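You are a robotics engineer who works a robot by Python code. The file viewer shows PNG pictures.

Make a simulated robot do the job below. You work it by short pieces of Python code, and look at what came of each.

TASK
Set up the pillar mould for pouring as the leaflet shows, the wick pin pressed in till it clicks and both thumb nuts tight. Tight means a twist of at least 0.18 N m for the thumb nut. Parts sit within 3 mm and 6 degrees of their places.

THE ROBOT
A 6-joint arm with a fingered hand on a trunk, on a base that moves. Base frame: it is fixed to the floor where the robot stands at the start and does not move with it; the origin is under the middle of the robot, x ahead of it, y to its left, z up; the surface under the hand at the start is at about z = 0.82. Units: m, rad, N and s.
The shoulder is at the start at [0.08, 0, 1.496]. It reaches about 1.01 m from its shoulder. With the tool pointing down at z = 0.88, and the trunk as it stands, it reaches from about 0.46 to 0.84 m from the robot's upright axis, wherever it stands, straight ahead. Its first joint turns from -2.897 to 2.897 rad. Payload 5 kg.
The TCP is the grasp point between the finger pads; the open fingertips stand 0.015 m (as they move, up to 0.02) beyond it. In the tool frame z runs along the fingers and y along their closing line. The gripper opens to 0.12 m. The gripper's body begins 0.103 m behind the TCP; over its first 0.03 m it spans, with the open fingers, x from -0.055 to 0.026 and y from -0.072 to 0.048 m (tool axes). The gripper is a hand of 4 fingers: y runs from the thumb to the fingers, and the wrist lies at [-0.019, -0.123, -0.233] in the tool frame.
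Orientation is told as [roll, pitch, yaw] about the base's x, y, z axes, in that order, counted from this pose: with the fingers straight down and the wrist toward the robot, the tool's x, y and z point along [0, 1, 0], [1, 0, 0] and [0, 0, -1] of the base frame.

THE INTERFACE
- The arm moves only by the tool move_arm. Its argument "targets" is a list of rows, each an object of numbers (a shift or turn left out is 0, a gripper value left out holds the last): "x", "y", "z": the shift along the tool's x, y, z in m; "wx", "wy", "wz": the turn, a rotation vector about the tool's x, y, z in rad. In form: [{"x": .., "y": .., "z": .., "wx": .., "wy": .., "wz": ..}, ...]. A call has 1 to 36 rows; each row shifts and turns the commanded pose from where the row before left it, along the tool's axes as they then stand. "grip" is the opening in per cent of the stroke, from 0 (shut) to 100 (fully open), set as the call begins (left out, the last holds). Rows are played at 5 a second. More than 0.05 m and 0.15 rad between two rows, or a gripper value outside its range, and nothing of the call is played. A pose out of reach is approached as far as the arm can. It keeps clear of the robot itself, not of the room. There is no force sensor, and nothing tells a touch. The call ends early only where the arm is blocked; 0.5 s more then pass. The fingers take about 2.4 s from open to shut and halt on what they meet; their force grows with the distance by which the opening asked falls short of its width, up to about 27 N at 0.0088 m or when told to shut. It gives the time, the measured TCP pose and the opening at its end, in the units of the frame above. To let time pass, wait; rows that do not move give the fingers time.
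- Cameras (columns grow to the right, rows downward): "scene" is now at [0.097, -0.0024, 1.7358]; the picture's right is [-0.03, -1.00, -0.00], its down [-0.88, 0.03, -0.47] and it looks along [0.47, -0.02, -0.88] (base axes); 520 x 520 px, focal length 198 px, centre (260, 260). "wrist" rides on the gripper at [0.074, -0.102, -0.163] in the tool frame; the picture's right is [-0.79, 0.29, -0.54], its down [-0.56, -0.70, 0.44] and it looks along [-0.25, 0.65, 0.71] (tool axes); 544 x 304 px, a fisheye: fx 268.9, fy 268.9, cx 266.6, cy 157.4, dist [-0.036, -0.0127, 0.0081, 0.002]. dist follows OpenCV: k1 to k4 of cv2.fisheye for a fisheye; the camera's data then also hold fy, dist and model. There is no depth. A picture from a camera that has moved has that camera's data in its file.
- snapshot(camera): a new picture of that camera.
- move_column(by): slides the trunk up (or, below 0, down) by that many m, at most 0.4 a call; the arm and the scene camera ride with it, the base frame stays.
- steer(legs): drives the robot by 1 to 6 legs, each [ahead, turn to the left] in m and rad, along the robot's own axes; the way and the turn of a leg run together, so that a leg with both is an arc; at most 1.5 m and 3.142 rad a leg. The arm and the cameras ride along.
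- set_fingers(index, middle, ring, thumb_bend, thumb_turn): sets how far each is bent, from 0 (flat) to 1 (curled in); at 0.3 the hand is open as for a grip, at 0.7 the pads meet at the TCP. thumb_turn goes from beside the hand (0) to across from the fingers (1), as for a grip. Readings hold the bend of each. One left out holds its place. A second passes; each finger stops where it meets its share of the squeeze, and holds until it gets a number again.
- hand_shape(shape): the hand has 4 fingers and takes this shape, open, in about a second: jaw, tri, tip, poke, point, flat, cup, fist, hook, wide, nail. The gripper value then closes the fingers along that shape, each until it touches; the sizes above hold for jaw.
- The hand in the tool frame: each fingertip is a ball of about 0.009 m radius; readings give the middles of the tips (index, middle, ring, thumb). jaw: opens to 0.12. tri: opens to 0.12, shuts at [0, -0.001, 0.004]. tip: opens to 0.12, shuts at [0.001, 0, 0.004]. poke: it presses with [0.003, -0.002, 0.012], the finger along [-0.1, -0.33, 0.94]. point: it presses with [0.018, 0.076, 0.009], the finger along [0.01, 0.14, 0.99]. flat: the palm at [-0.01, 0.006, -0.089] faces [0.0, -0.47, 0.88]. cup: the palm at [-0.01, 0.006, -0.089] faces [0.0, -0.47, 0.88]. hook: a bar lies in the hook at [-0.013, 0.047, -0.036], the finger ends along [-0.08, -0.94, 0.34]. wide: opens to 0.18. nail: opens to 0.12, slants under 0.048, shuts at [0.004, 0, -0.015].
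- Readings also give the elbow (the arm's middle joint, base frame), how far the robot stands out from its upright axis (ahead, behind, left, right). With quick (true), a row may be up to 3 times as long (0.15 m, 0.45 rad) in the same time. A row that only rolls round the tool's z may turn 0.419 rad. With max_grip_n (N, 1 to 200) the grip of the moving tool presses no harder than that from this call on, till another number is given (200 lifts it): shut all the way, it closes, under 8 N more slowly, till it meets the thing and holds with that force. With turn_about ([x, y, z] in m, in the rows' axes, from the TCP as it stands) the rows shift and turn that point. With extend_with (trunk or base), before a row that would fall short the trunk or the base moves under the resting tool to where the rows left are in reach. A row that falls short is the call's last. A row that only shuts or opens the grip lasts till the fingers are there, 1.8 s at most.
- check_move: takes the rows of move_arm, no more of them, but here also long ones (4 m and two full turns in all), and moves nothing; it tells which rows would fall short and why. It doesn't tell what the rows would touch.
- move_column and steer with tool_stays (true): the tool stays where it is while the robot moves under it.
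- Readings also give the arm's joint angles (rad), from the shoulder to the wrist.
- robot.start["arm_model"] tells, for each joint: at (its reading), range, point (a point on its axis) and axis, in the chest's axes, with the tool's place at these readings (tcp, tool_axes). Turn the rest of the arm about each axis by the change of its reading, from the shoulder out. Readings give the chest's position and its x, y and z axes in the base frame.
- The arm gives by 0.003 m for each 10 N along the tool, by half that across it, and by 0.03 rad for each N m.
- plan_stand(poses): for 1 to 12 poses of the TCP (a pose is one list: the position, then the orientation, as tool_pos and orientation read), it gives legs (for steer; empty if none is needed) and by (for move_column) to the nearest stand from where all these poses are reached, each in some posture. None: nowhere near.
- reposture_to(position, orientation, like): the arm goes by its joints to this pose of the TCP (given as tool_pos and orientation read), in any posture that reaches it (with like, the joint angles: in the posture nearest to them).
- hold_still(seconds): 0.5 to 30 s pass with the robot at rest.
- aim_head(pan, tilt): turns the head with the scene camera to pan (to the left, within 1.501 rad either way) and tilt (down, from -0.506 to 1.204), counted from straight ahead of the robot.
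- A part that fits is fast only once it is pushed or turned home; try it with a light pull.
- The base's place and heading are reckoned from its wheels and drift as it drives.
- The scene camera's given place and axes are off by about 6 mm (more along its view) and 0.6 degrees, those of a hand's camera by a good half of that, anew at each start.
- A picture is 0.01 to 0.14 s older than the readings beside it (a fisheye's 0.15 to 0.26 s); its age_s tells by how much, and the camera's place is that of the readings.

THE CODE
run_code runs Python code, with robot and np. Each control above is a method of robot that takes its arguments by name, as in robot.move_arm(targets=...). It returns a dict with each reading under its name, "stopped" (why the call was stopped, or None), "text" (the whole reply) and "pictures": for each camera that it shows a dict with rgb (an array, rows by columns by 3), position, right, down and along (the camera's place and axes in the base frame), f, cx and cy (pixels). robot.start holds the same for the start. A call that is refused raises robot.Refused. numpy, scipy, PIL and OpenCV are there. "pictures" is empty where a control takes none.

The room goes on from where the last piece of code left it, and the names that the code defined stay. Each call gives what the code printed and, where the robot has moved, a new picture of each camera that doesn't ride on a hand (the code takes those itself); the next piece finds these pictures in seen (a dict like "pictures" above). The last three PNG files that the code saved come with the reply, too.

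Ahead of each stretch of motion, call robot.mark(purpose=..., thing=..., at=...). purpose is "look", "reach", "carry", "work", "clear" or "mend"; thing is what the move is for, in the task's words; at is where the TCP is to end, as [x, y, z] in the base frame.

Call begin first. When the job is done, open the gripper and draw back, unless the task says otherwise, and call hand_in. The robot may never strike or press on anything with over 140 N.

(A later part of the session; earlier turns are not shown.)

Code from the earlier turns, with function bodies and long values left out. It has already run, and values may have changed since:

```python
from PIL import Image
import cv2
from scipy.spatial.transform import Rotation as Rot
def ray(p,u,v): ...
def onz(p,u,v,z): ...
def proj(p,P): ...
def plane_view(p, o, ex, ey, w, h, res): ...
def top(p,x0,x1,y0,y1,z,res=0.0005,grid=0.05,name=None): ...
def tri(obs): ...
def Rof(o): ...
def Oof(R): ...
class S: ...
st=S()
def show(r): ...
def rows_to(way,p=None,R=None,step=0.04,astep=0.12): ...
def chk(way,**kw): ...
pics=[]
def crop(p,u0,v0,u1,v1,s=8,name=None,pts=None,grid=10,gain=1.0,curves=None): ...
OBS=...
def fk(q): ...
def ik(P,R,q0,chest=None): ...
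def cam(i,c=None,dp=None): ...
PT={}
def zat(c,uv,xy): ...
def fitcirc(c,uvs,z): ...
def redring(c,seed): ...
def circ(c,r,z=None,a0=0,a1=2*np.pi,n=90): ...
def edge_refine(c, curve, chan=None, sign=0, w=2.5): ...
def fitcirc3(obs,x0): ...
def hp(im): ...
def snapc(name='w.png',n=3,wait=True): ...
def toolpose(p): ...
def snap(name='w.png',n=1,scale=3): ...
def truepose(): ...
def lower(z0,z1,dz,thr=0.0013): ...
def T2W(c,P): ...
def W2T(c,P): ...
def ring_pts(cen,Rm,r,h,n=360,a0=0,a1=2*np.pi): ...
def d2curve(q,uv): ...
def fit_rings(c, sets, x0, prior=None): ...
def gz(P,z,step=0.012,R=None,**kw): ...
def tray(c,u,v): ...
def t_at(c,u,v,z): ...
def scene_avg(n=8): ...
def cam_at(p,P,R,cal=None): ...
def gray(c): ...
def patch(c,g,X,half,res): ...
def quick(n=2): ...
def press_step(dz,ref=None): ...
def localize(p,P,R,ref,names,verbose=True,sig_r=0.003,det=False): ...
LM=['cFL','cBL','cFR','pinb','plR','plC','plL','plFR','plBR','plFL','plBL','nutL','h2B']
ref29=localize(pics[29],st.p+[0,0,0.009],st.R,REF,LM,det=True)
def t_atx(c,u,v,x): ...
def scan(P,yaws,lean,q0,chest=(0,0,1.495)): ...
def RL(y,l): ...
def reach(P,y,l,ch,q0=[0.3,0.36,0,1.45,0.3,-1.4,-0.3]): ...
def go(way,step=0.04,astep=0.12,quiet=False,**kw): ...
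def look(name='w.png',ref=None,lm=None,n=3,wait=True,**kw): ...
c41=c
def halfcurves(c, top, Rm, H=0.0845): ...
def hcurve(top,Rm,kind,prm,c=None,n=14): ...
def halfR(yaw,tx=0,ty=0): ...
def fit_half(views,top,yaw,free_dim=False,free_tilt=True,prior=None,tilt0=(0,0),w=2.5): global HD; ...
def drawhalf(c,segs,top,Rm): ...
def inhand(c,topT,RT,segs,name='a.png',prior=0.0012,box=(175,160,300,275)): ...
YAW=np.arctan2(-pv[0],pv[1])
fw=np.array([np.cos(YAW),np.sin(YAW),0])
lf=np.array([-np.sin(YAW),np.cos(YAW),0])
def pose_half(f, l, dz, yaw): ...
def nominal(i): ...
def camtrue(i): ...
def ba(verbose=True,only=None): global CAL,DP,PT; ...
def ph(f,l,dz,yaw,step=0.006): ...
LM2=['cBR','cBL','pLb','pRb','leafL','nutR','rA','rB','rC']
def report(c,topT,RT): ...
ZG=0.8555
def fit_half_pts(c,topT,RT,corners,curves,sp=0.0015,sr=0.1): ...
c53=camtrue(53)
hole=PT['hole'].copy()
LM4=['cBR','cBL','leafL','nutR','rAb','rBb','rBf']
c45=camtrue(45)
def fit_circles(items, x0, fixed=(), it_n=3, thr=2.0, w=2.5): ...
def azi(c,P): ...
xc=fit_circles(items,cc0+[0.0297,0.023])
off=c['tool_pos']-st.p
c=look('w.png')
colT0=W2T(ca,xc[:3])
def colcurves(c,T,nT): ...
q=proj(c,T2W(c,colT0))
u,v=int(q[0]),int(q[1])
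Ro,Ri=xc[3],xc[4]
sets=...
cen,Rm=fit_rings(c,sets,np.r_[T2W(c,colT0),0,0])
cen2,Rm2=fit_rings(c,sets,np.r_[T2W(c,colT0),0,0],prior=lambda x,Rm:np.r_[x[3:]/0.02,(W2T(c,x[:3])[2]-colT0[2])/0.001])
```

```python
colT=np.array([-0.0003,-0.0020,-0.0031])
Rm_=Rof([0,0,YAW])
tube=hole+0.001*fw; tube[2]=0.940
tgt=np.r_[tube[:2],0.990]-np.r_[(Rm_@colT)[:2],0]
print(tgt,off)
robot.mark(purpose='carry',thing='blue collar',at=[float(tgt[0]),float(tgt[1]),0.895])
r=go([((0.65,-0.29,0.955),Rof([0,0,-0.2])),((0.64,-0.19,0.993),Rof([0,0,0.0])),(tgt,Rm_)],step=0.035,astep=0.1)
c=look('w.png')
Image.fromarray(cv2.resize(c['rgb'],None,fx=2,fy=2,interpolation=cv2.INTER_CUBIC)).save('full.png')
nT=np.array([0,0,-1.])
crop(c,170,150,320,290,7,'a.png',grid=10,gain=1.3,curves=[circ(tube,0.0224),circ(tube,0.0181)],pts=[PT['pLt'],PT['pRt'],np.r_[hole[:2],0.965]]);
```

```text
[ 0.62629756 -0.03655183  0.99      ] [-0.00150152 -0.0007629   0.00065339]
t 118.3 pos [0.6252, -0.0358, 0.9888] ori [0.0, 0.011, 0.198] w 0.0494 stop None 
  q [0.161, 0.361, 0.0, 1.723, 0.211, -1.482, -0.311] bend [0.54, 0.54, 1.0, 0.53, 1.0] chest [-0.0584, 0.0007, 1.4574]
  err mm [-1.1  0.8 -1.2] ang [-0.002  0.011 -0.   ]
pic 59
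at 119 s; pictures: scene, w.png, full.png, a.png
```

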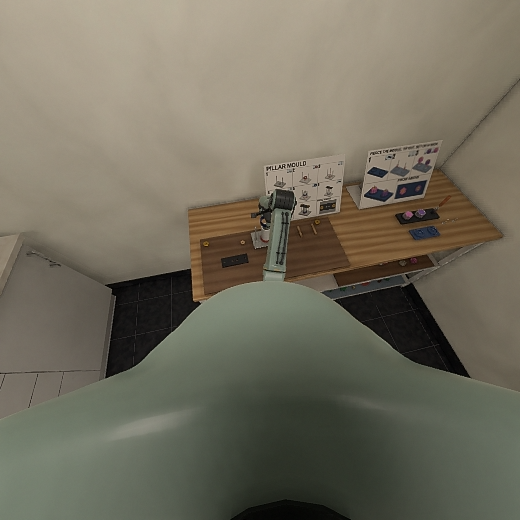

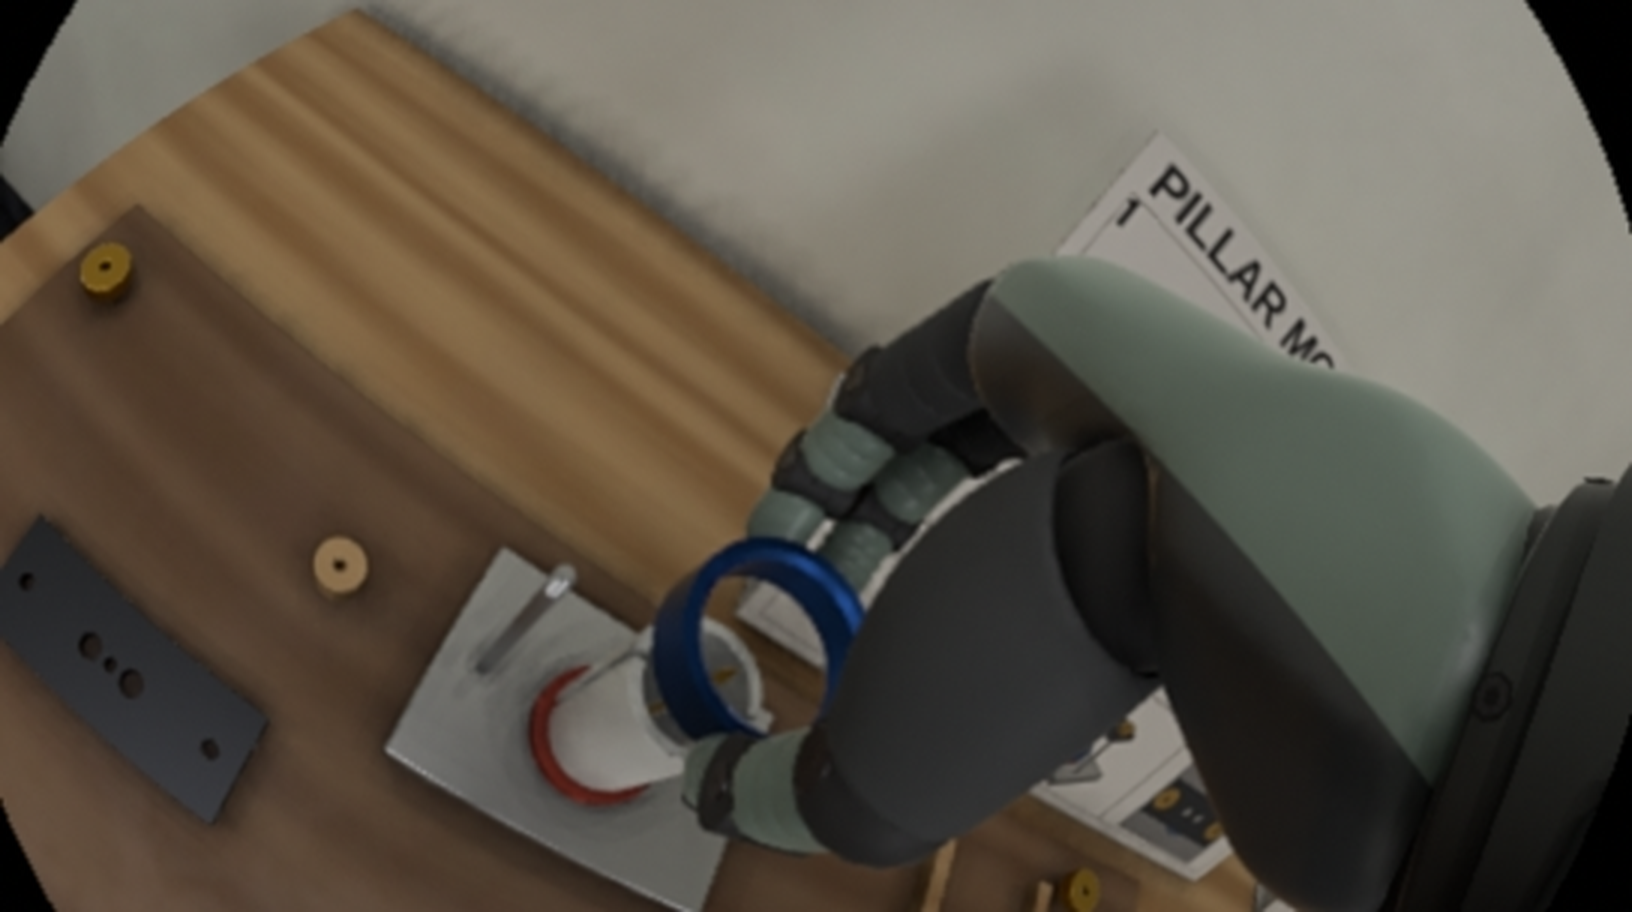

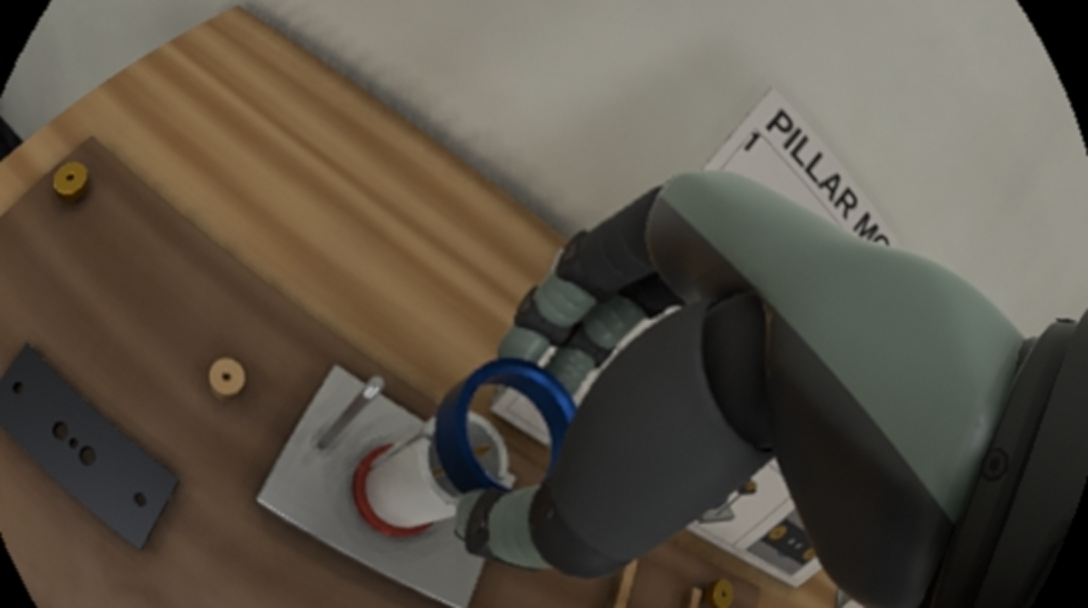

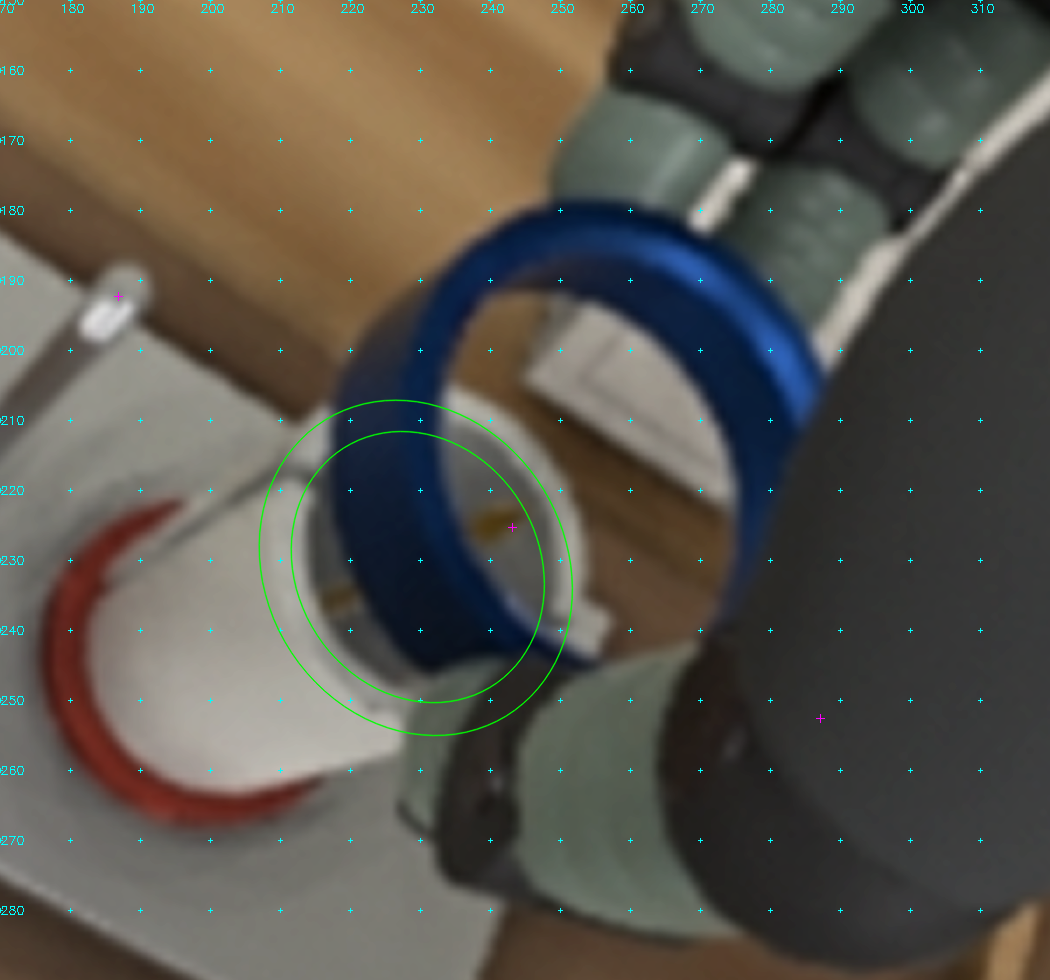

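```python
print(LM,LM2,LM4)
for ref,lm in ((c41,LM),(ref29,LM),(c45,LM2),(c53,LM4)):
    try:
        cc=localize(pics[59],st.p,st.R,ref,lm,det=True)
    except Exception as e: print(e)
print({k:np.round(proj(c,PT[k]),1).tolist() for k in PT if not k.startswith('w')})
crop(c,110,170,260,304,7,'a.png',grid=10,gain=1.3,pts=[PT[k] for k in ['pLt','pLb','cFL','cBL','cFR','cBR','leafL']]);
crop(c,0,70,150,290,5,'b.png',grid=10,gain=1.8,pts=[PT[k] for k in PT]);
```

```text
['cFL', 'cBL', 'cFR', 'pinb', 'plR', 'plC', 'plL', 'plFR', 'plBR', 'plFL', 'plBL', 'nutL', 'h2B'] ['cBR', 'cBL', 'pLb', 'pRb', 'leafL', 'nutR', 'rA', 'rB', 'rC'] ['cBR', 'cBL', 'leafL', 'nutR', 'rAb', 'rBb', 'rBf']
  loc n=4 dP mm [-4.77  0.05 -3.99] dR [ 6.1 -3.4 -5.7] rms px 1.59 ['plR', 'plC', 'plBR', 'nutL']
  loc n=6 dP mm [-2.48 -0.54 -1.12] dR [2.1 0.9 0.4] rms px 0.17 ['cFL', 'cBL', 'pinb', 'plR', 'plC', 'nutL']
  loc n=4 dP mm [-1.68 -0.65 -3.39] dR [-0.5  0.2  0. ] rms px 1.07 ['cBR', 'cBL', 'leafL', 'rA']
  loc n=4 dP mm [-1.57 -0.39 -3.83] dR [-0.7 -0.3  0.6] rms px 0.69 ['cBR', 'cBL', 'leafL', 'rAb']
{'hole': [200.8, 245.1], 'cBL': [165.6, 183.1], 'cBR': [255.9, 239.6], 'cFR': [230.8, 307.5], 'pLb': [158.9, 223.9], 'pRb': [232.3, 266.0], 'pRt': [287.1, 252.6], 'leafL': [243.2, 206.2], 'cFL': [125.8, 251.4], 'h1L': [317.4, 347.1], 'h1R': [334.6, 363.8], 'nutR': [359.9, 297.8], 'gask': [261.2, 418.4], 'pLt': [186.9, 192.3], 'pinb': [111.4, 189.7], 'plR': [67.9, 251.0], 'plFR': [68.6, 276.8], 'plBR': [87.5, 240.9], 'plL': [6.5, 194.8], 'plC': [34.4, 222.6], 'plFL': [-10.4, 203.4], 'plBL': [11.2, 172.0], 'pint': [116.1, 142.3], 'nutL': [32.5, 89.4], 'h2B': [42.0, 321.6], 'h2F': [36.9, 363.6], 'rA': [314.4, 280.0], 'rB': [303.2, 318.4], 'rC': [346.5, 295.9], 'rAb': [314.7, 280.3], 'rAf': [302.7, 321.9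], 'rBb': [346.9, 295.5], 'rBf': [338.1, 333.3]}
at 119 s; pictures: a.png, b.png
```

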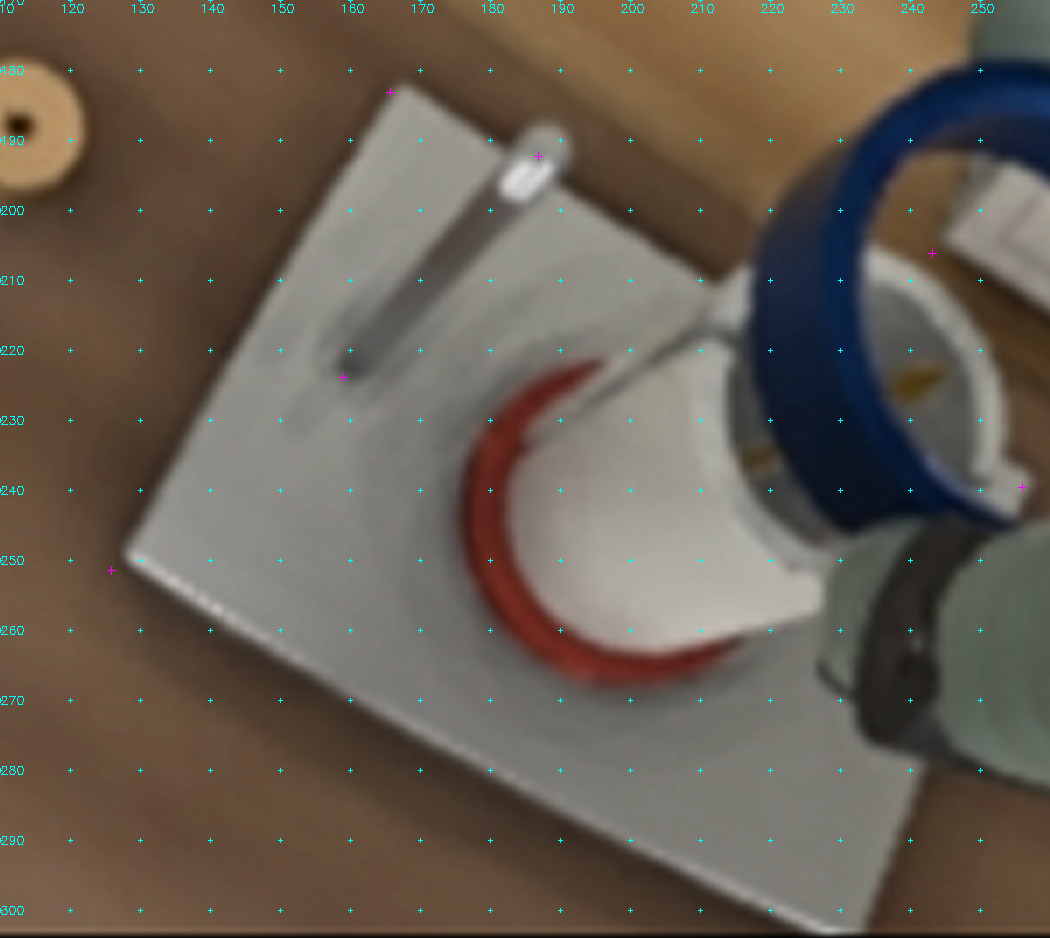

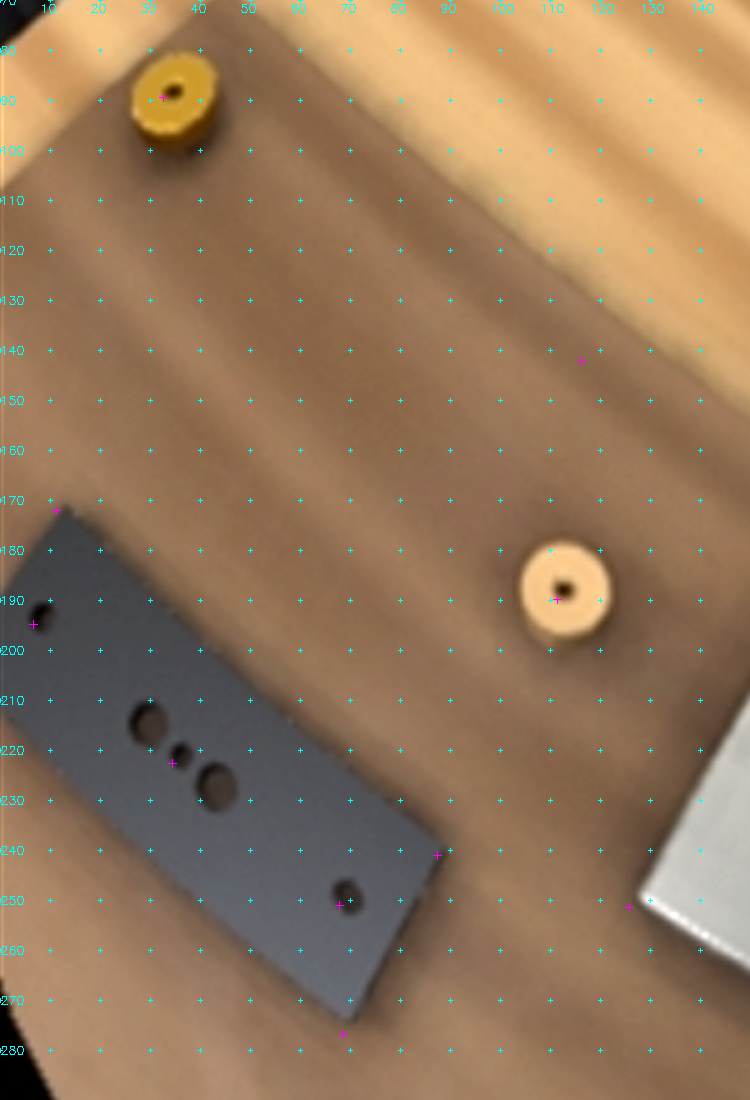

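```python
for k,uv in dict(cBL=(167.3,181.9),cFL=(127.6,249.0),pLt=(188.0,190.9),leafL=(244.8,204.2),pinb=(112.8,187.9),nutL=(34.7,88.3),plL=(8.3,193.3),plC=(36.2,221.0),plR=(69.5,249.3),plBR=(89.0,239.3),plFR=(70.0,274.2),plBL=(13.0,170.8)).items():
    OBS[k][59]=uv
ba(only=59)
c59=camtrue(59)
crop(c59,170,190,270,280,10,'a.png',grid=10,gain=1.3,curves=[circ(tube,0.0224),circ(tube,0.0181),circ(np.r_[hole[:2],ZG],0.0224)],pts=[PT['pLt'],PT['pRt'],np.r_[hole[:2],0.965]]);
print(PT['hole'],hole,PT['pLt'],PT['pRt'])
```

```text
CAL [ 2.05 -1.44  3.71 -4.74  4.74 -6.01] cost 57.5
cBL [0.659  0.0414 0.8475] {59: [-0.1, -0.3]}
leafL [ 0.7275 -0.0595  0.826 ] {59: [-0.3, 0.3]}
cFL [0.5612 0.0216 0.8467] {59: [-0.2, 0.3]}
pLt [0.6133 0.0142 0.9605] {59: [0.2, -0.2]}
pinb [0.6019 0.0825 0.8453] {59: [0.2, 0.1]}
plR [0.5105 0.0702 0.8402] {59: [0.0, -0.1]}
plFR [0.4891 0.0514 0.84  ] {59: [0.0, 0.4]}
plBR [0.5372 0.0615 0.8398] {59: [0.1, -0.2]}
plL [0.4897 0.1723 0.8397] {59: [0.1, -0.0]}
plC [0.5001 0.1213 0.8398] {59: [0.0, -0.0]}
plBL [0.5115 0.1907 0.8398] {59: [0.0, -0.1]}
nutL [0.5972 0.2721 0.8473] {59: [-0.3, 0.1]}
true-cmd mm [-1.81 -0.11  0.01] [0.5 7.2 0.9]
[ 0.62350415 -0.03743064  0.86393996] [ 0.62341533 -0.03743658  0.86403931] [0.61331395 0.01416898 0.96050271] [ 0.63416031 -0.08762552  0.96007597]
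at 119 s; pictures: a.png
```

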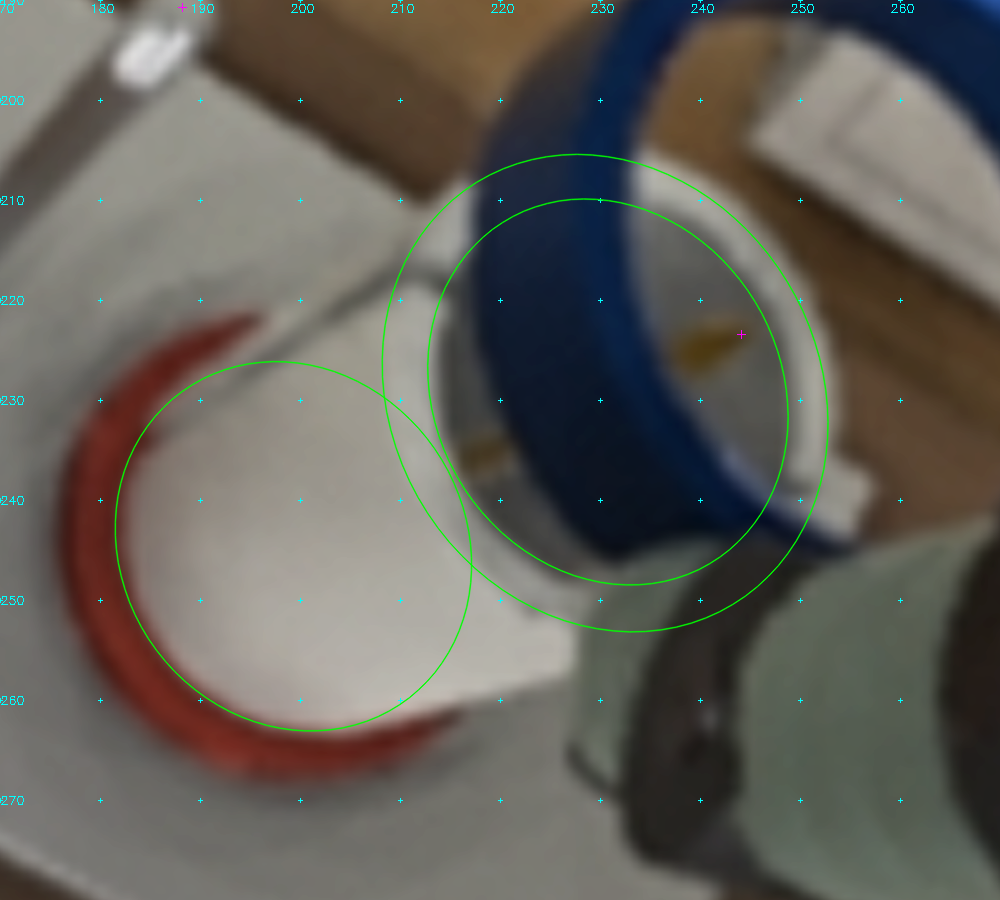

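```python
sets=[(0.0228,0,np.array([(240,207.0),(248,214.5),(253,226),(253.6,233)])),(0.0185,0,np.array([(236,211.5),(244,218),(248.5,228),(248.7,236),(213.7,222),(213.8,230),(217,238.5),(222,245)]))]
tc,_=fit_rings(c59,sets,np.r_[tube,0,0],prior=lambda x,Rm:np.r_[x[3:]/0.002,(x[2]-0.940)/0.0007])
print(tc,(tc-hole)@fw,(tc-hole)@lf)
colW=T2W(c59,colT); print(colW, (tc-colW))
d=tc-colW; d[2]=0
P=st.p+d; P[2]=0.958
r=go([(P,None)],step=0.016)
c=look('w.png',ref=c59,lm=['cBL','cFL','pinb','nutL','plC','plR','plBR','leafL','plFR'],det=True)
crop(c,190,165,310,280,8,'a.png',grid=10,gain=1.3,curves=[circ(tc,0.0228),circ(tc,0.0185)],pts=[PT['pLt'],PT['pRt'],np.r_[hole[:2],0.965]]);
print(T2W(c,colT)-tc)
```

```text
rms 0.5317863036333614 sd [0.0005 0.0005 0.0007 0.002  0.002 ]
[ 0.6250459  -0.03766639  0.93980052] 0.0015534206616295585 -0.0005463256567195071
[ 0.62260615 -0.03735694  0.99312399] [ 0.00243976 -0.00030945 -0.05332348]
t 119.8 pos [0.6267, -0.0348, 0.9568] ori [0.001, 0.003, 0.199] w 0.0494 stop None 
  q [0.161, 0.337, 0.0, 1.66, 0.216, -1.391, -0.33] bend [0.54, 0.54, 1.0, 0.53, 1.0] chest [-0.0585, 0.0004, 1.4574]
  err mm [-2.   2.1 -1.2] ang [0.    0.003 0.001]
pic 60
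  loc n=9 dP mm [-0.3   0.48 -0.37] dR [1.9 1.7 2.6] rms px 0.17 ['cBL', 'cFL', 'pinb', 'nutL', 'plC', 'plR', 'plBR', 'leafL', 'plFR']
[0.00149317 0.0005825  0.02093394]
at 120 s; pictures: scene, w.png, a.png
```

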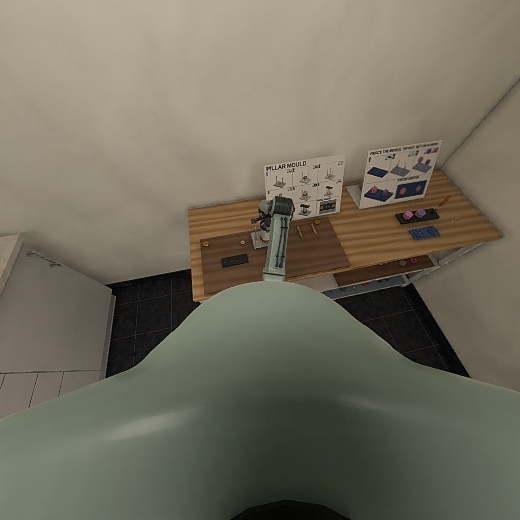

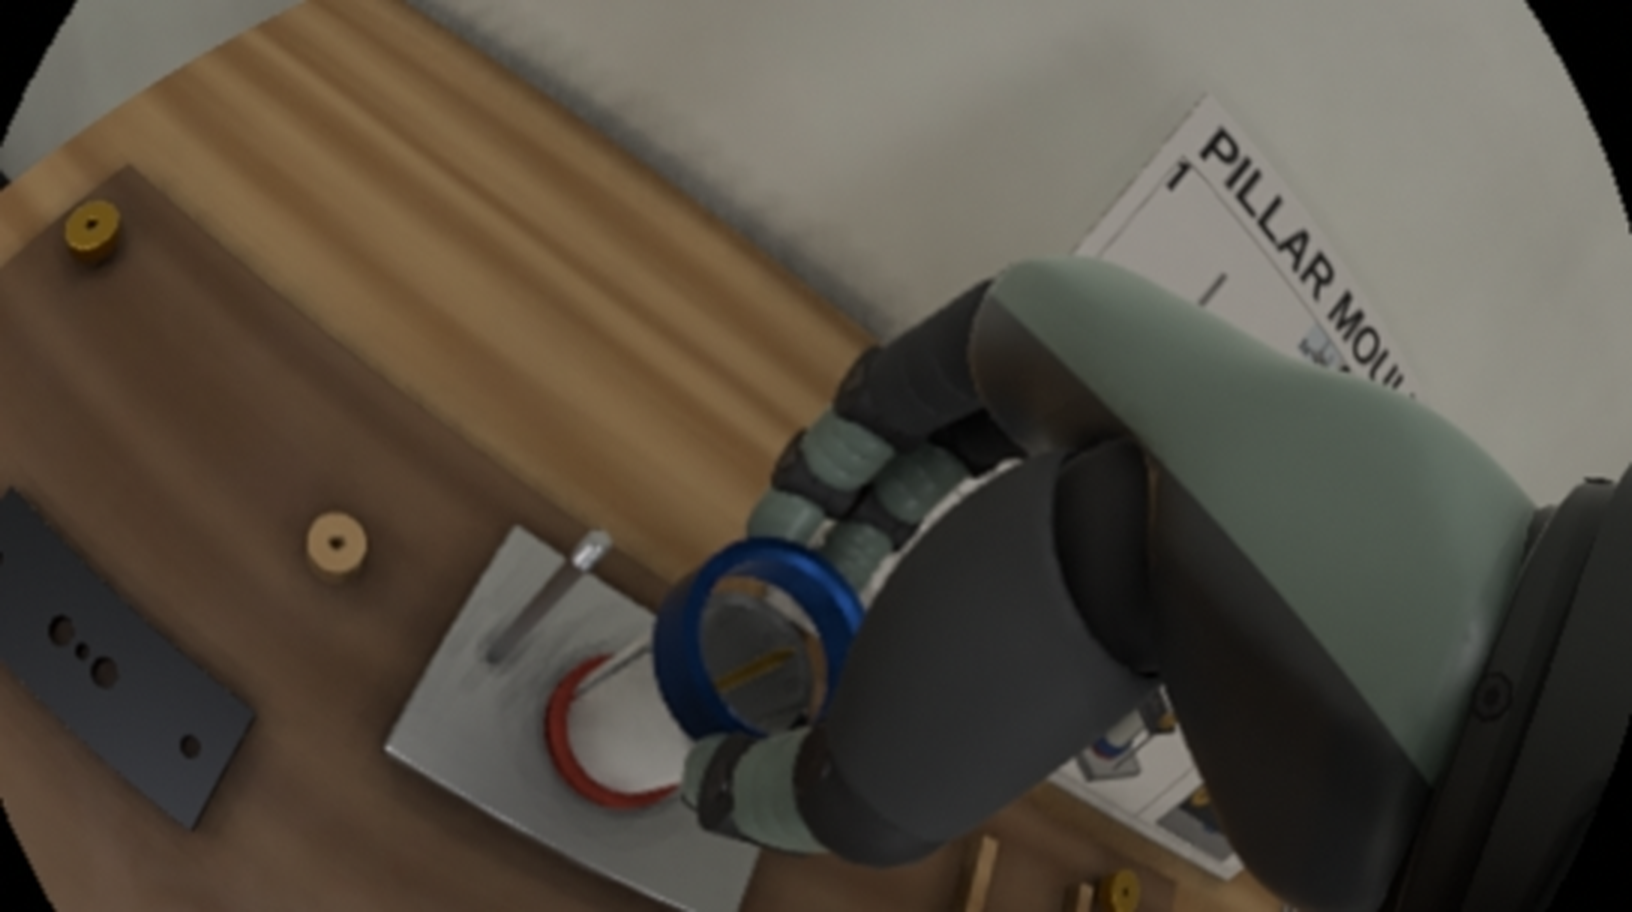

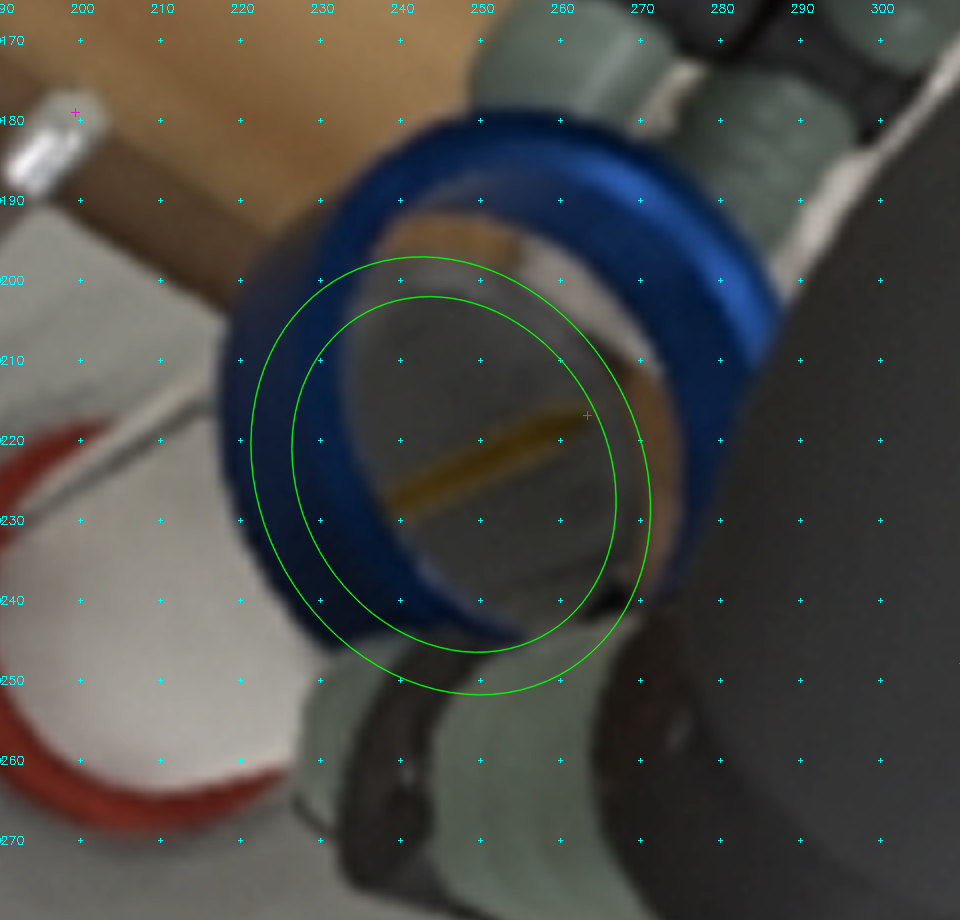

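```python
aim=hole+0.0009*fw-0.0002*lf
d=aim-T2W(c,colT); d[2]=0; print(d)
P=st.p+d
robot.mark(purpose='work',thing='blue collar',at=[float(P[0]),float(P[1]),0.895])
r=go([(np.r_[P[:2],0.9565],None),(np.r_[P[:2],0.945],None,0.003)])
LM5=['cBL','cFL','pinb','nutL','plC','plR','plBR','leafL','plFR']
c=look('w.png',ref=c59,lm=LM5,det=True)
crop(c,170,165,310,280,7,'a.png',grid=10,gain=1.5,curves=[circ(tc,0.0228),circ(tc,0.0185)]+colcurves(c,colT,nT)[:1],pts=[PT['pLt'],PT['pRt'],np.r_[hole[:2],0.965]]);
print(T2W(c,colT)-aim, st.r['fingertips'])
```

```text
[-0.00220199 -0.00037159  0.        ]
t 121.6 pos [0.625, -0.036, 0.9426] ori [0.001, 0.003, 0.199] w 0.0494 stop None 
  q [0.162, 0.321, 0.0, 1.641, 0.22, -1.358, -0.34] bend [0.54, 0.54, 1.0, 0.53, 1.0] chest [-0.0583, 0.0003, 1.4574]
  err mm [-1.5  1.2 -2.4] ang [0.    0.003 0.001]
pic 61
  loc n=8 dP mm [-1.64 -0.   -0.03] dR [-0.5  0.   1.9] rms px 0.19 ['cBL', 'cFL', 'pinb', 'nutL', 'plC', 'plR', 'plBR', 'plFR']
[-0.00134428 -0.00046984  0.08403266] [[0.0109, 0.0321, 0.0053], [-0.011, 0.0327, 0.0053], [-0.0323, -0.0051, -0.0778], [-0.0001, -0.0373, 0.0035]]
at 122 s; pictures: scene, w.png, a.png
```

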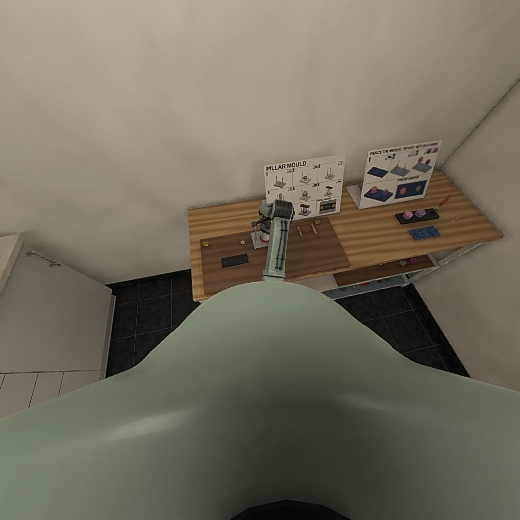

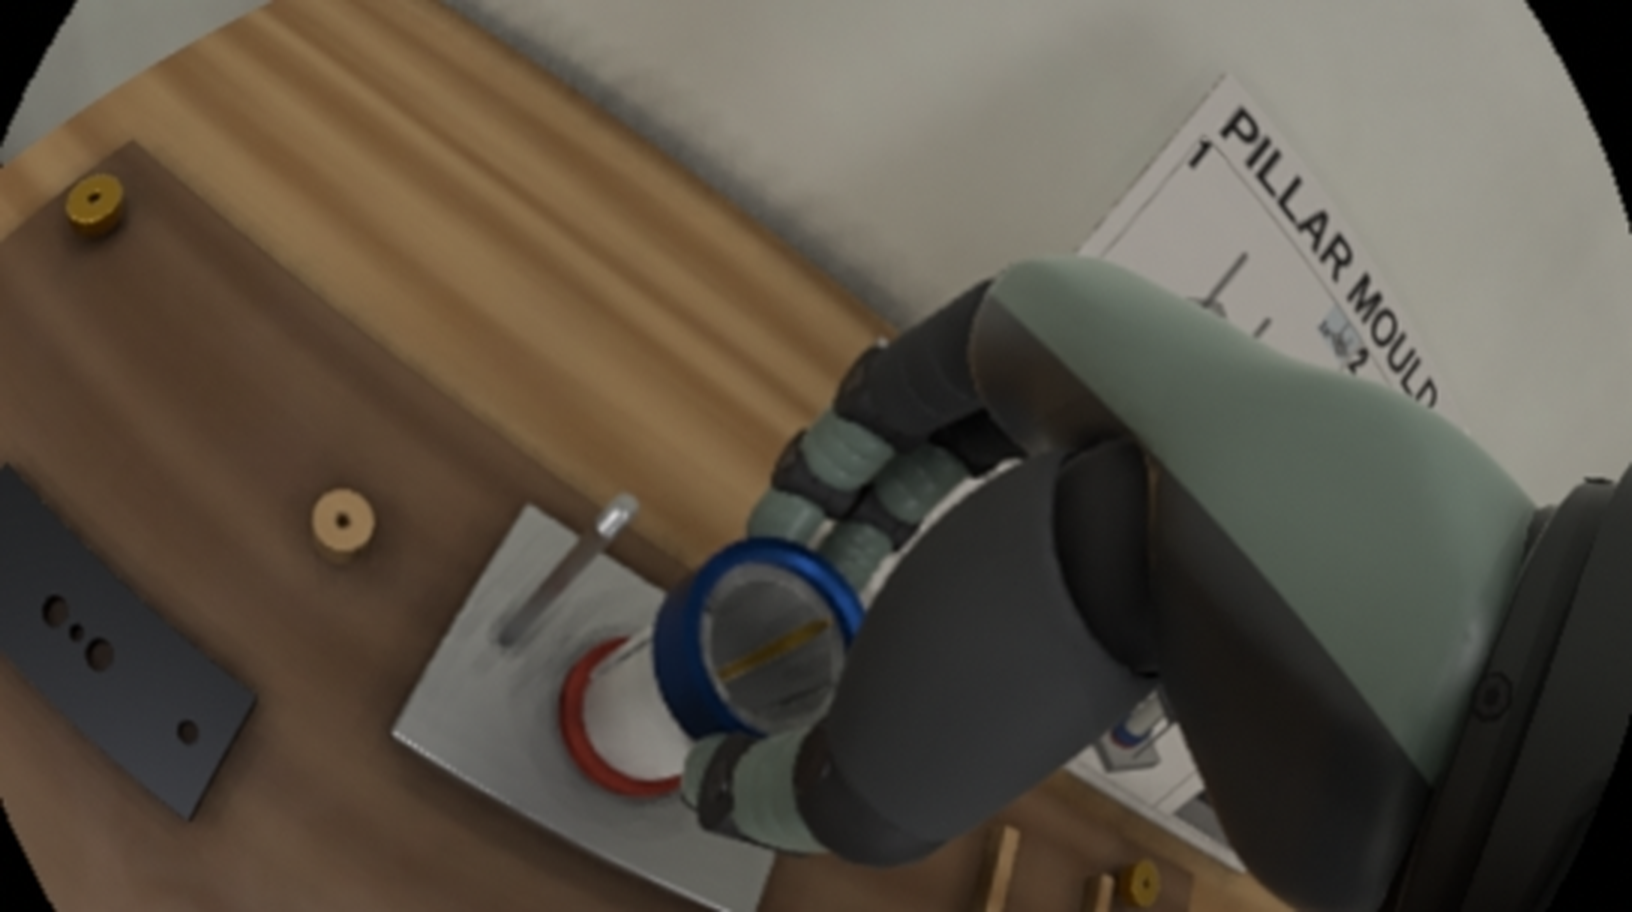

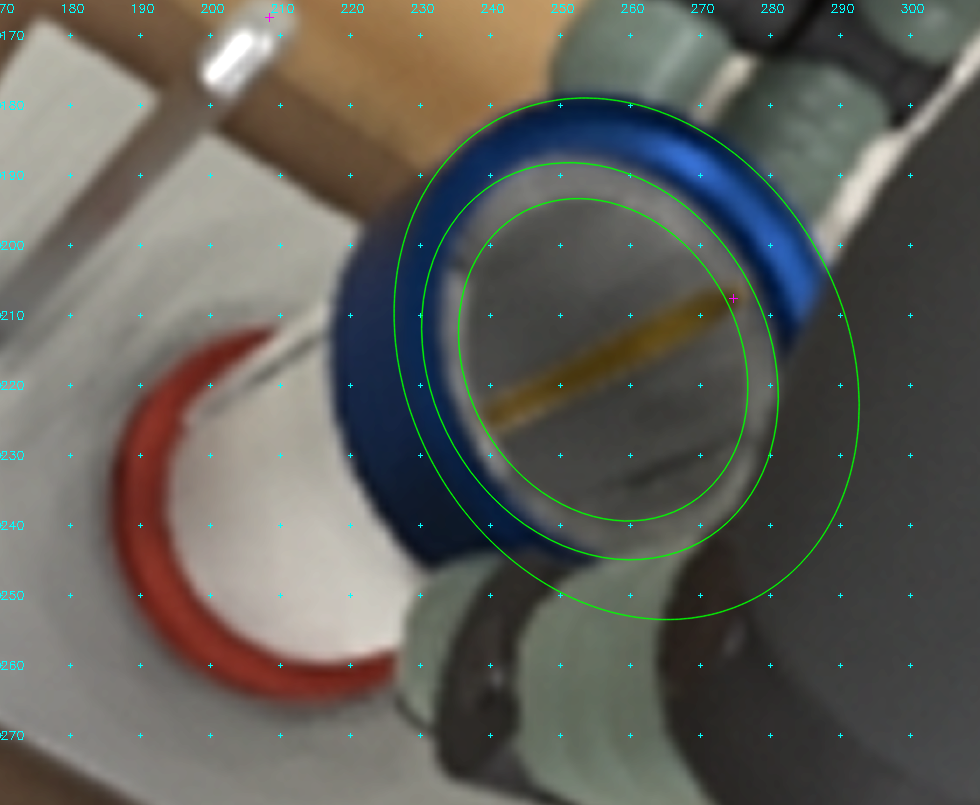

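```python
P=st.p+np.array([0.0004,0.0002,0])
r=go([(np.r_[P[:2],0.908],None,0.008)])
c=look('w.png',ref=c59,lm=LM5,det=True)
crop(c,190,140,330,280,7,'a.png',grid=10,gain=1.5,curves=[circ(np.r_[hole[:2],0.94],0.0224),circ(np.r_[hole[:2],ZG],0.0224)]+colcurves(c,colT,nT)[:1],pts=[PT['pLt'],PT['pRt'],np.r_[hole[:2],0.965]]);
print(T2W(c,colT)-hole, st.r['fingertips'])
```

```text
t 123.8 pos [0.6258, -0.0357, 0.9071] ori [0.001, 0.003, 0.199] w 0.0494 stop None 
  q [0.161, 0.302, 0.0, 1.56, 0.225, -1.258, -0.361] bend [0.54, 0.54, 1.0, 0.53, 1.0] chest [-0.0584, 0.0003, 1.4574]
  err mm [-1.1  1.3 -0.9] ang [0.    0.003 0.001]
pic 62
  loc n=7 dP mm [-1.47  0.39 -0.14] dR [ 0.3 -0.2  1.7] rms px 0.29 ['cBL', 'cFL', 'pinb', 'nutL', 'plR', 'plBR', 'plFR']
[1.51010596e-04 9.99137071e-05 4.69214767e-02] [[0.0109, 0.0321, 0.0053], [-0.011, 0.0327, 0.0053], [-0.0323, -0.0051, -0.0778], [-0.0001, -0.0373, 0.0035]]
at 124 s; pictures: scene, w.png, a.png
```

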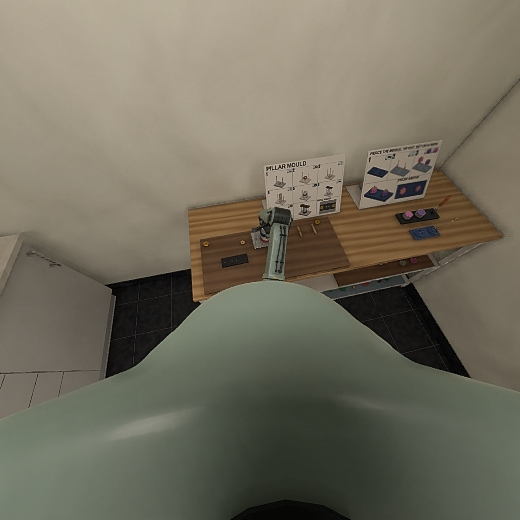

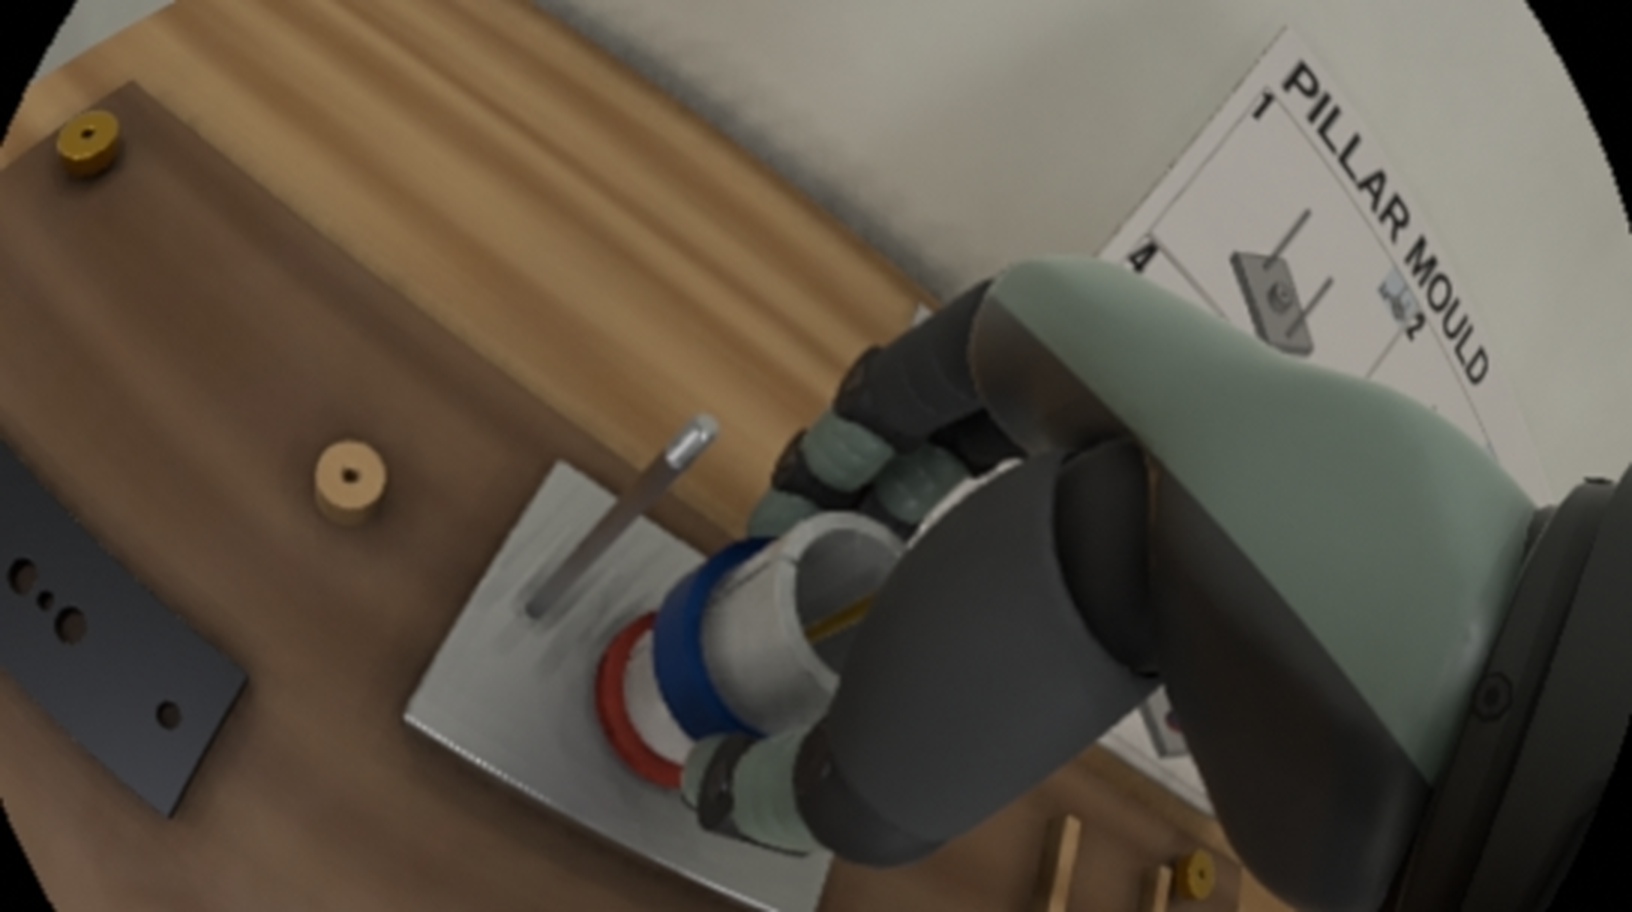

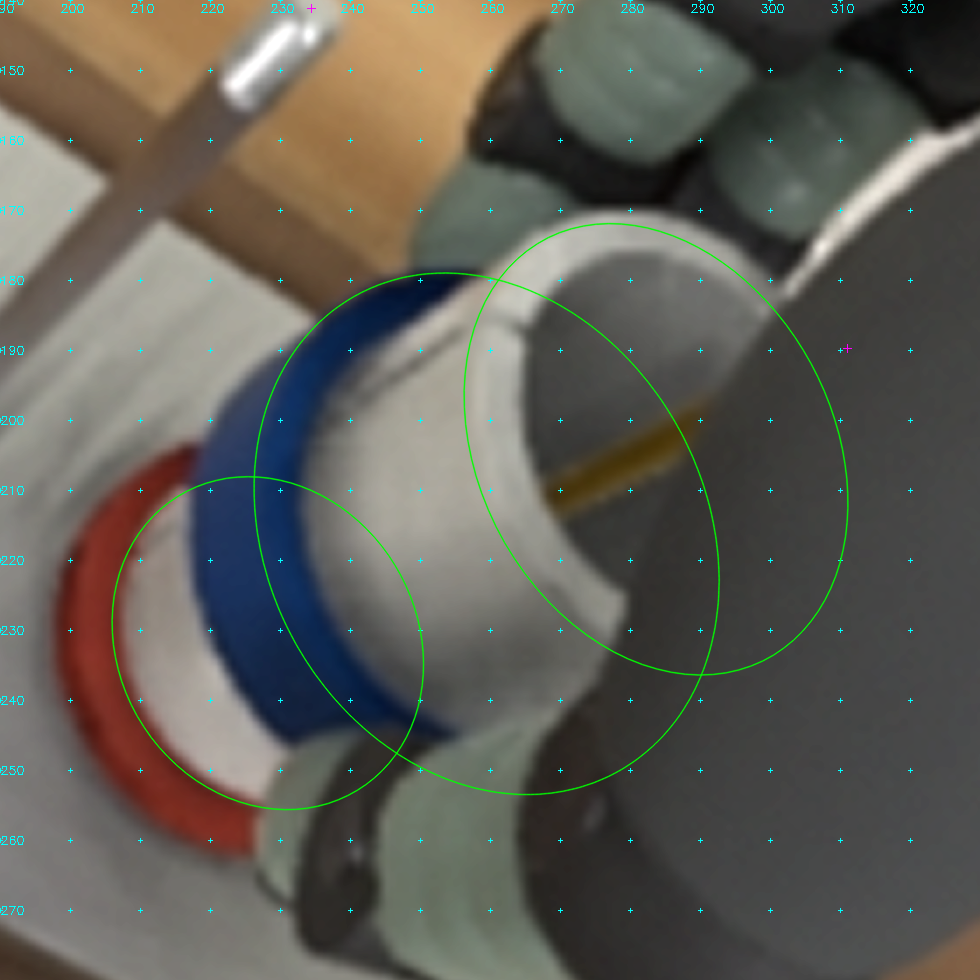

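```python
r=go([(np.r_[st.p[:2],0.893],None,0.005)])
c=look('w.png',ref=c59,lm=LM5,det=True)
crop(c,190,140,330,280,7,'a.png',grid=10,gain=1.5,curves=[circ(np.r_[hole[:2],0.94],0.0224),circ(np.r_[hole[:2],ZG],0.0224)]+colcurves(c,colT,nT)[:1],pts=[PT['pLt'],PT['pRt'],np.r_[hole[:2],0.965]]);
print(T2W(c,colT)-hole, st.r['fingertips'])
```

```text
t 125.1 pos [0.6256, -0.0341, 0.8924] ori [0.001, 0.003, 0.199] w 0.0494 stop None 
  q [0.161, 0.297, 0.0, 1.522, 0.229, -1.218, -0.372] bend [0.54, 0.54, 1.0, 0.53, 1.0] chest [-0.0584, 0.0003, 1.4574]
  err mm [-1.3  2.9 -0.6] ang [0.    0.003 0.001]
pic 63
  loc n=7 dP mm [-1.11  0.3   0.2 ] dR [ 0.1 -1.2  1.9] rms px 0.23 ['cBL', 'cFL', 'pinb', 'nutL', 'plR', 'plBR', 'plFR']
[5.04224465e-04 1.38527023e-05 3.22570428e-02] [[0.0109, 0.0321, 0.0053], [-0.011, 0.0327, 0.0053], [-0.0323, -0.0051, -0.0778], [-0.0001, -0.0373, 0.0035]]
at 126 s; pictures: scene, w.png, a.png
```

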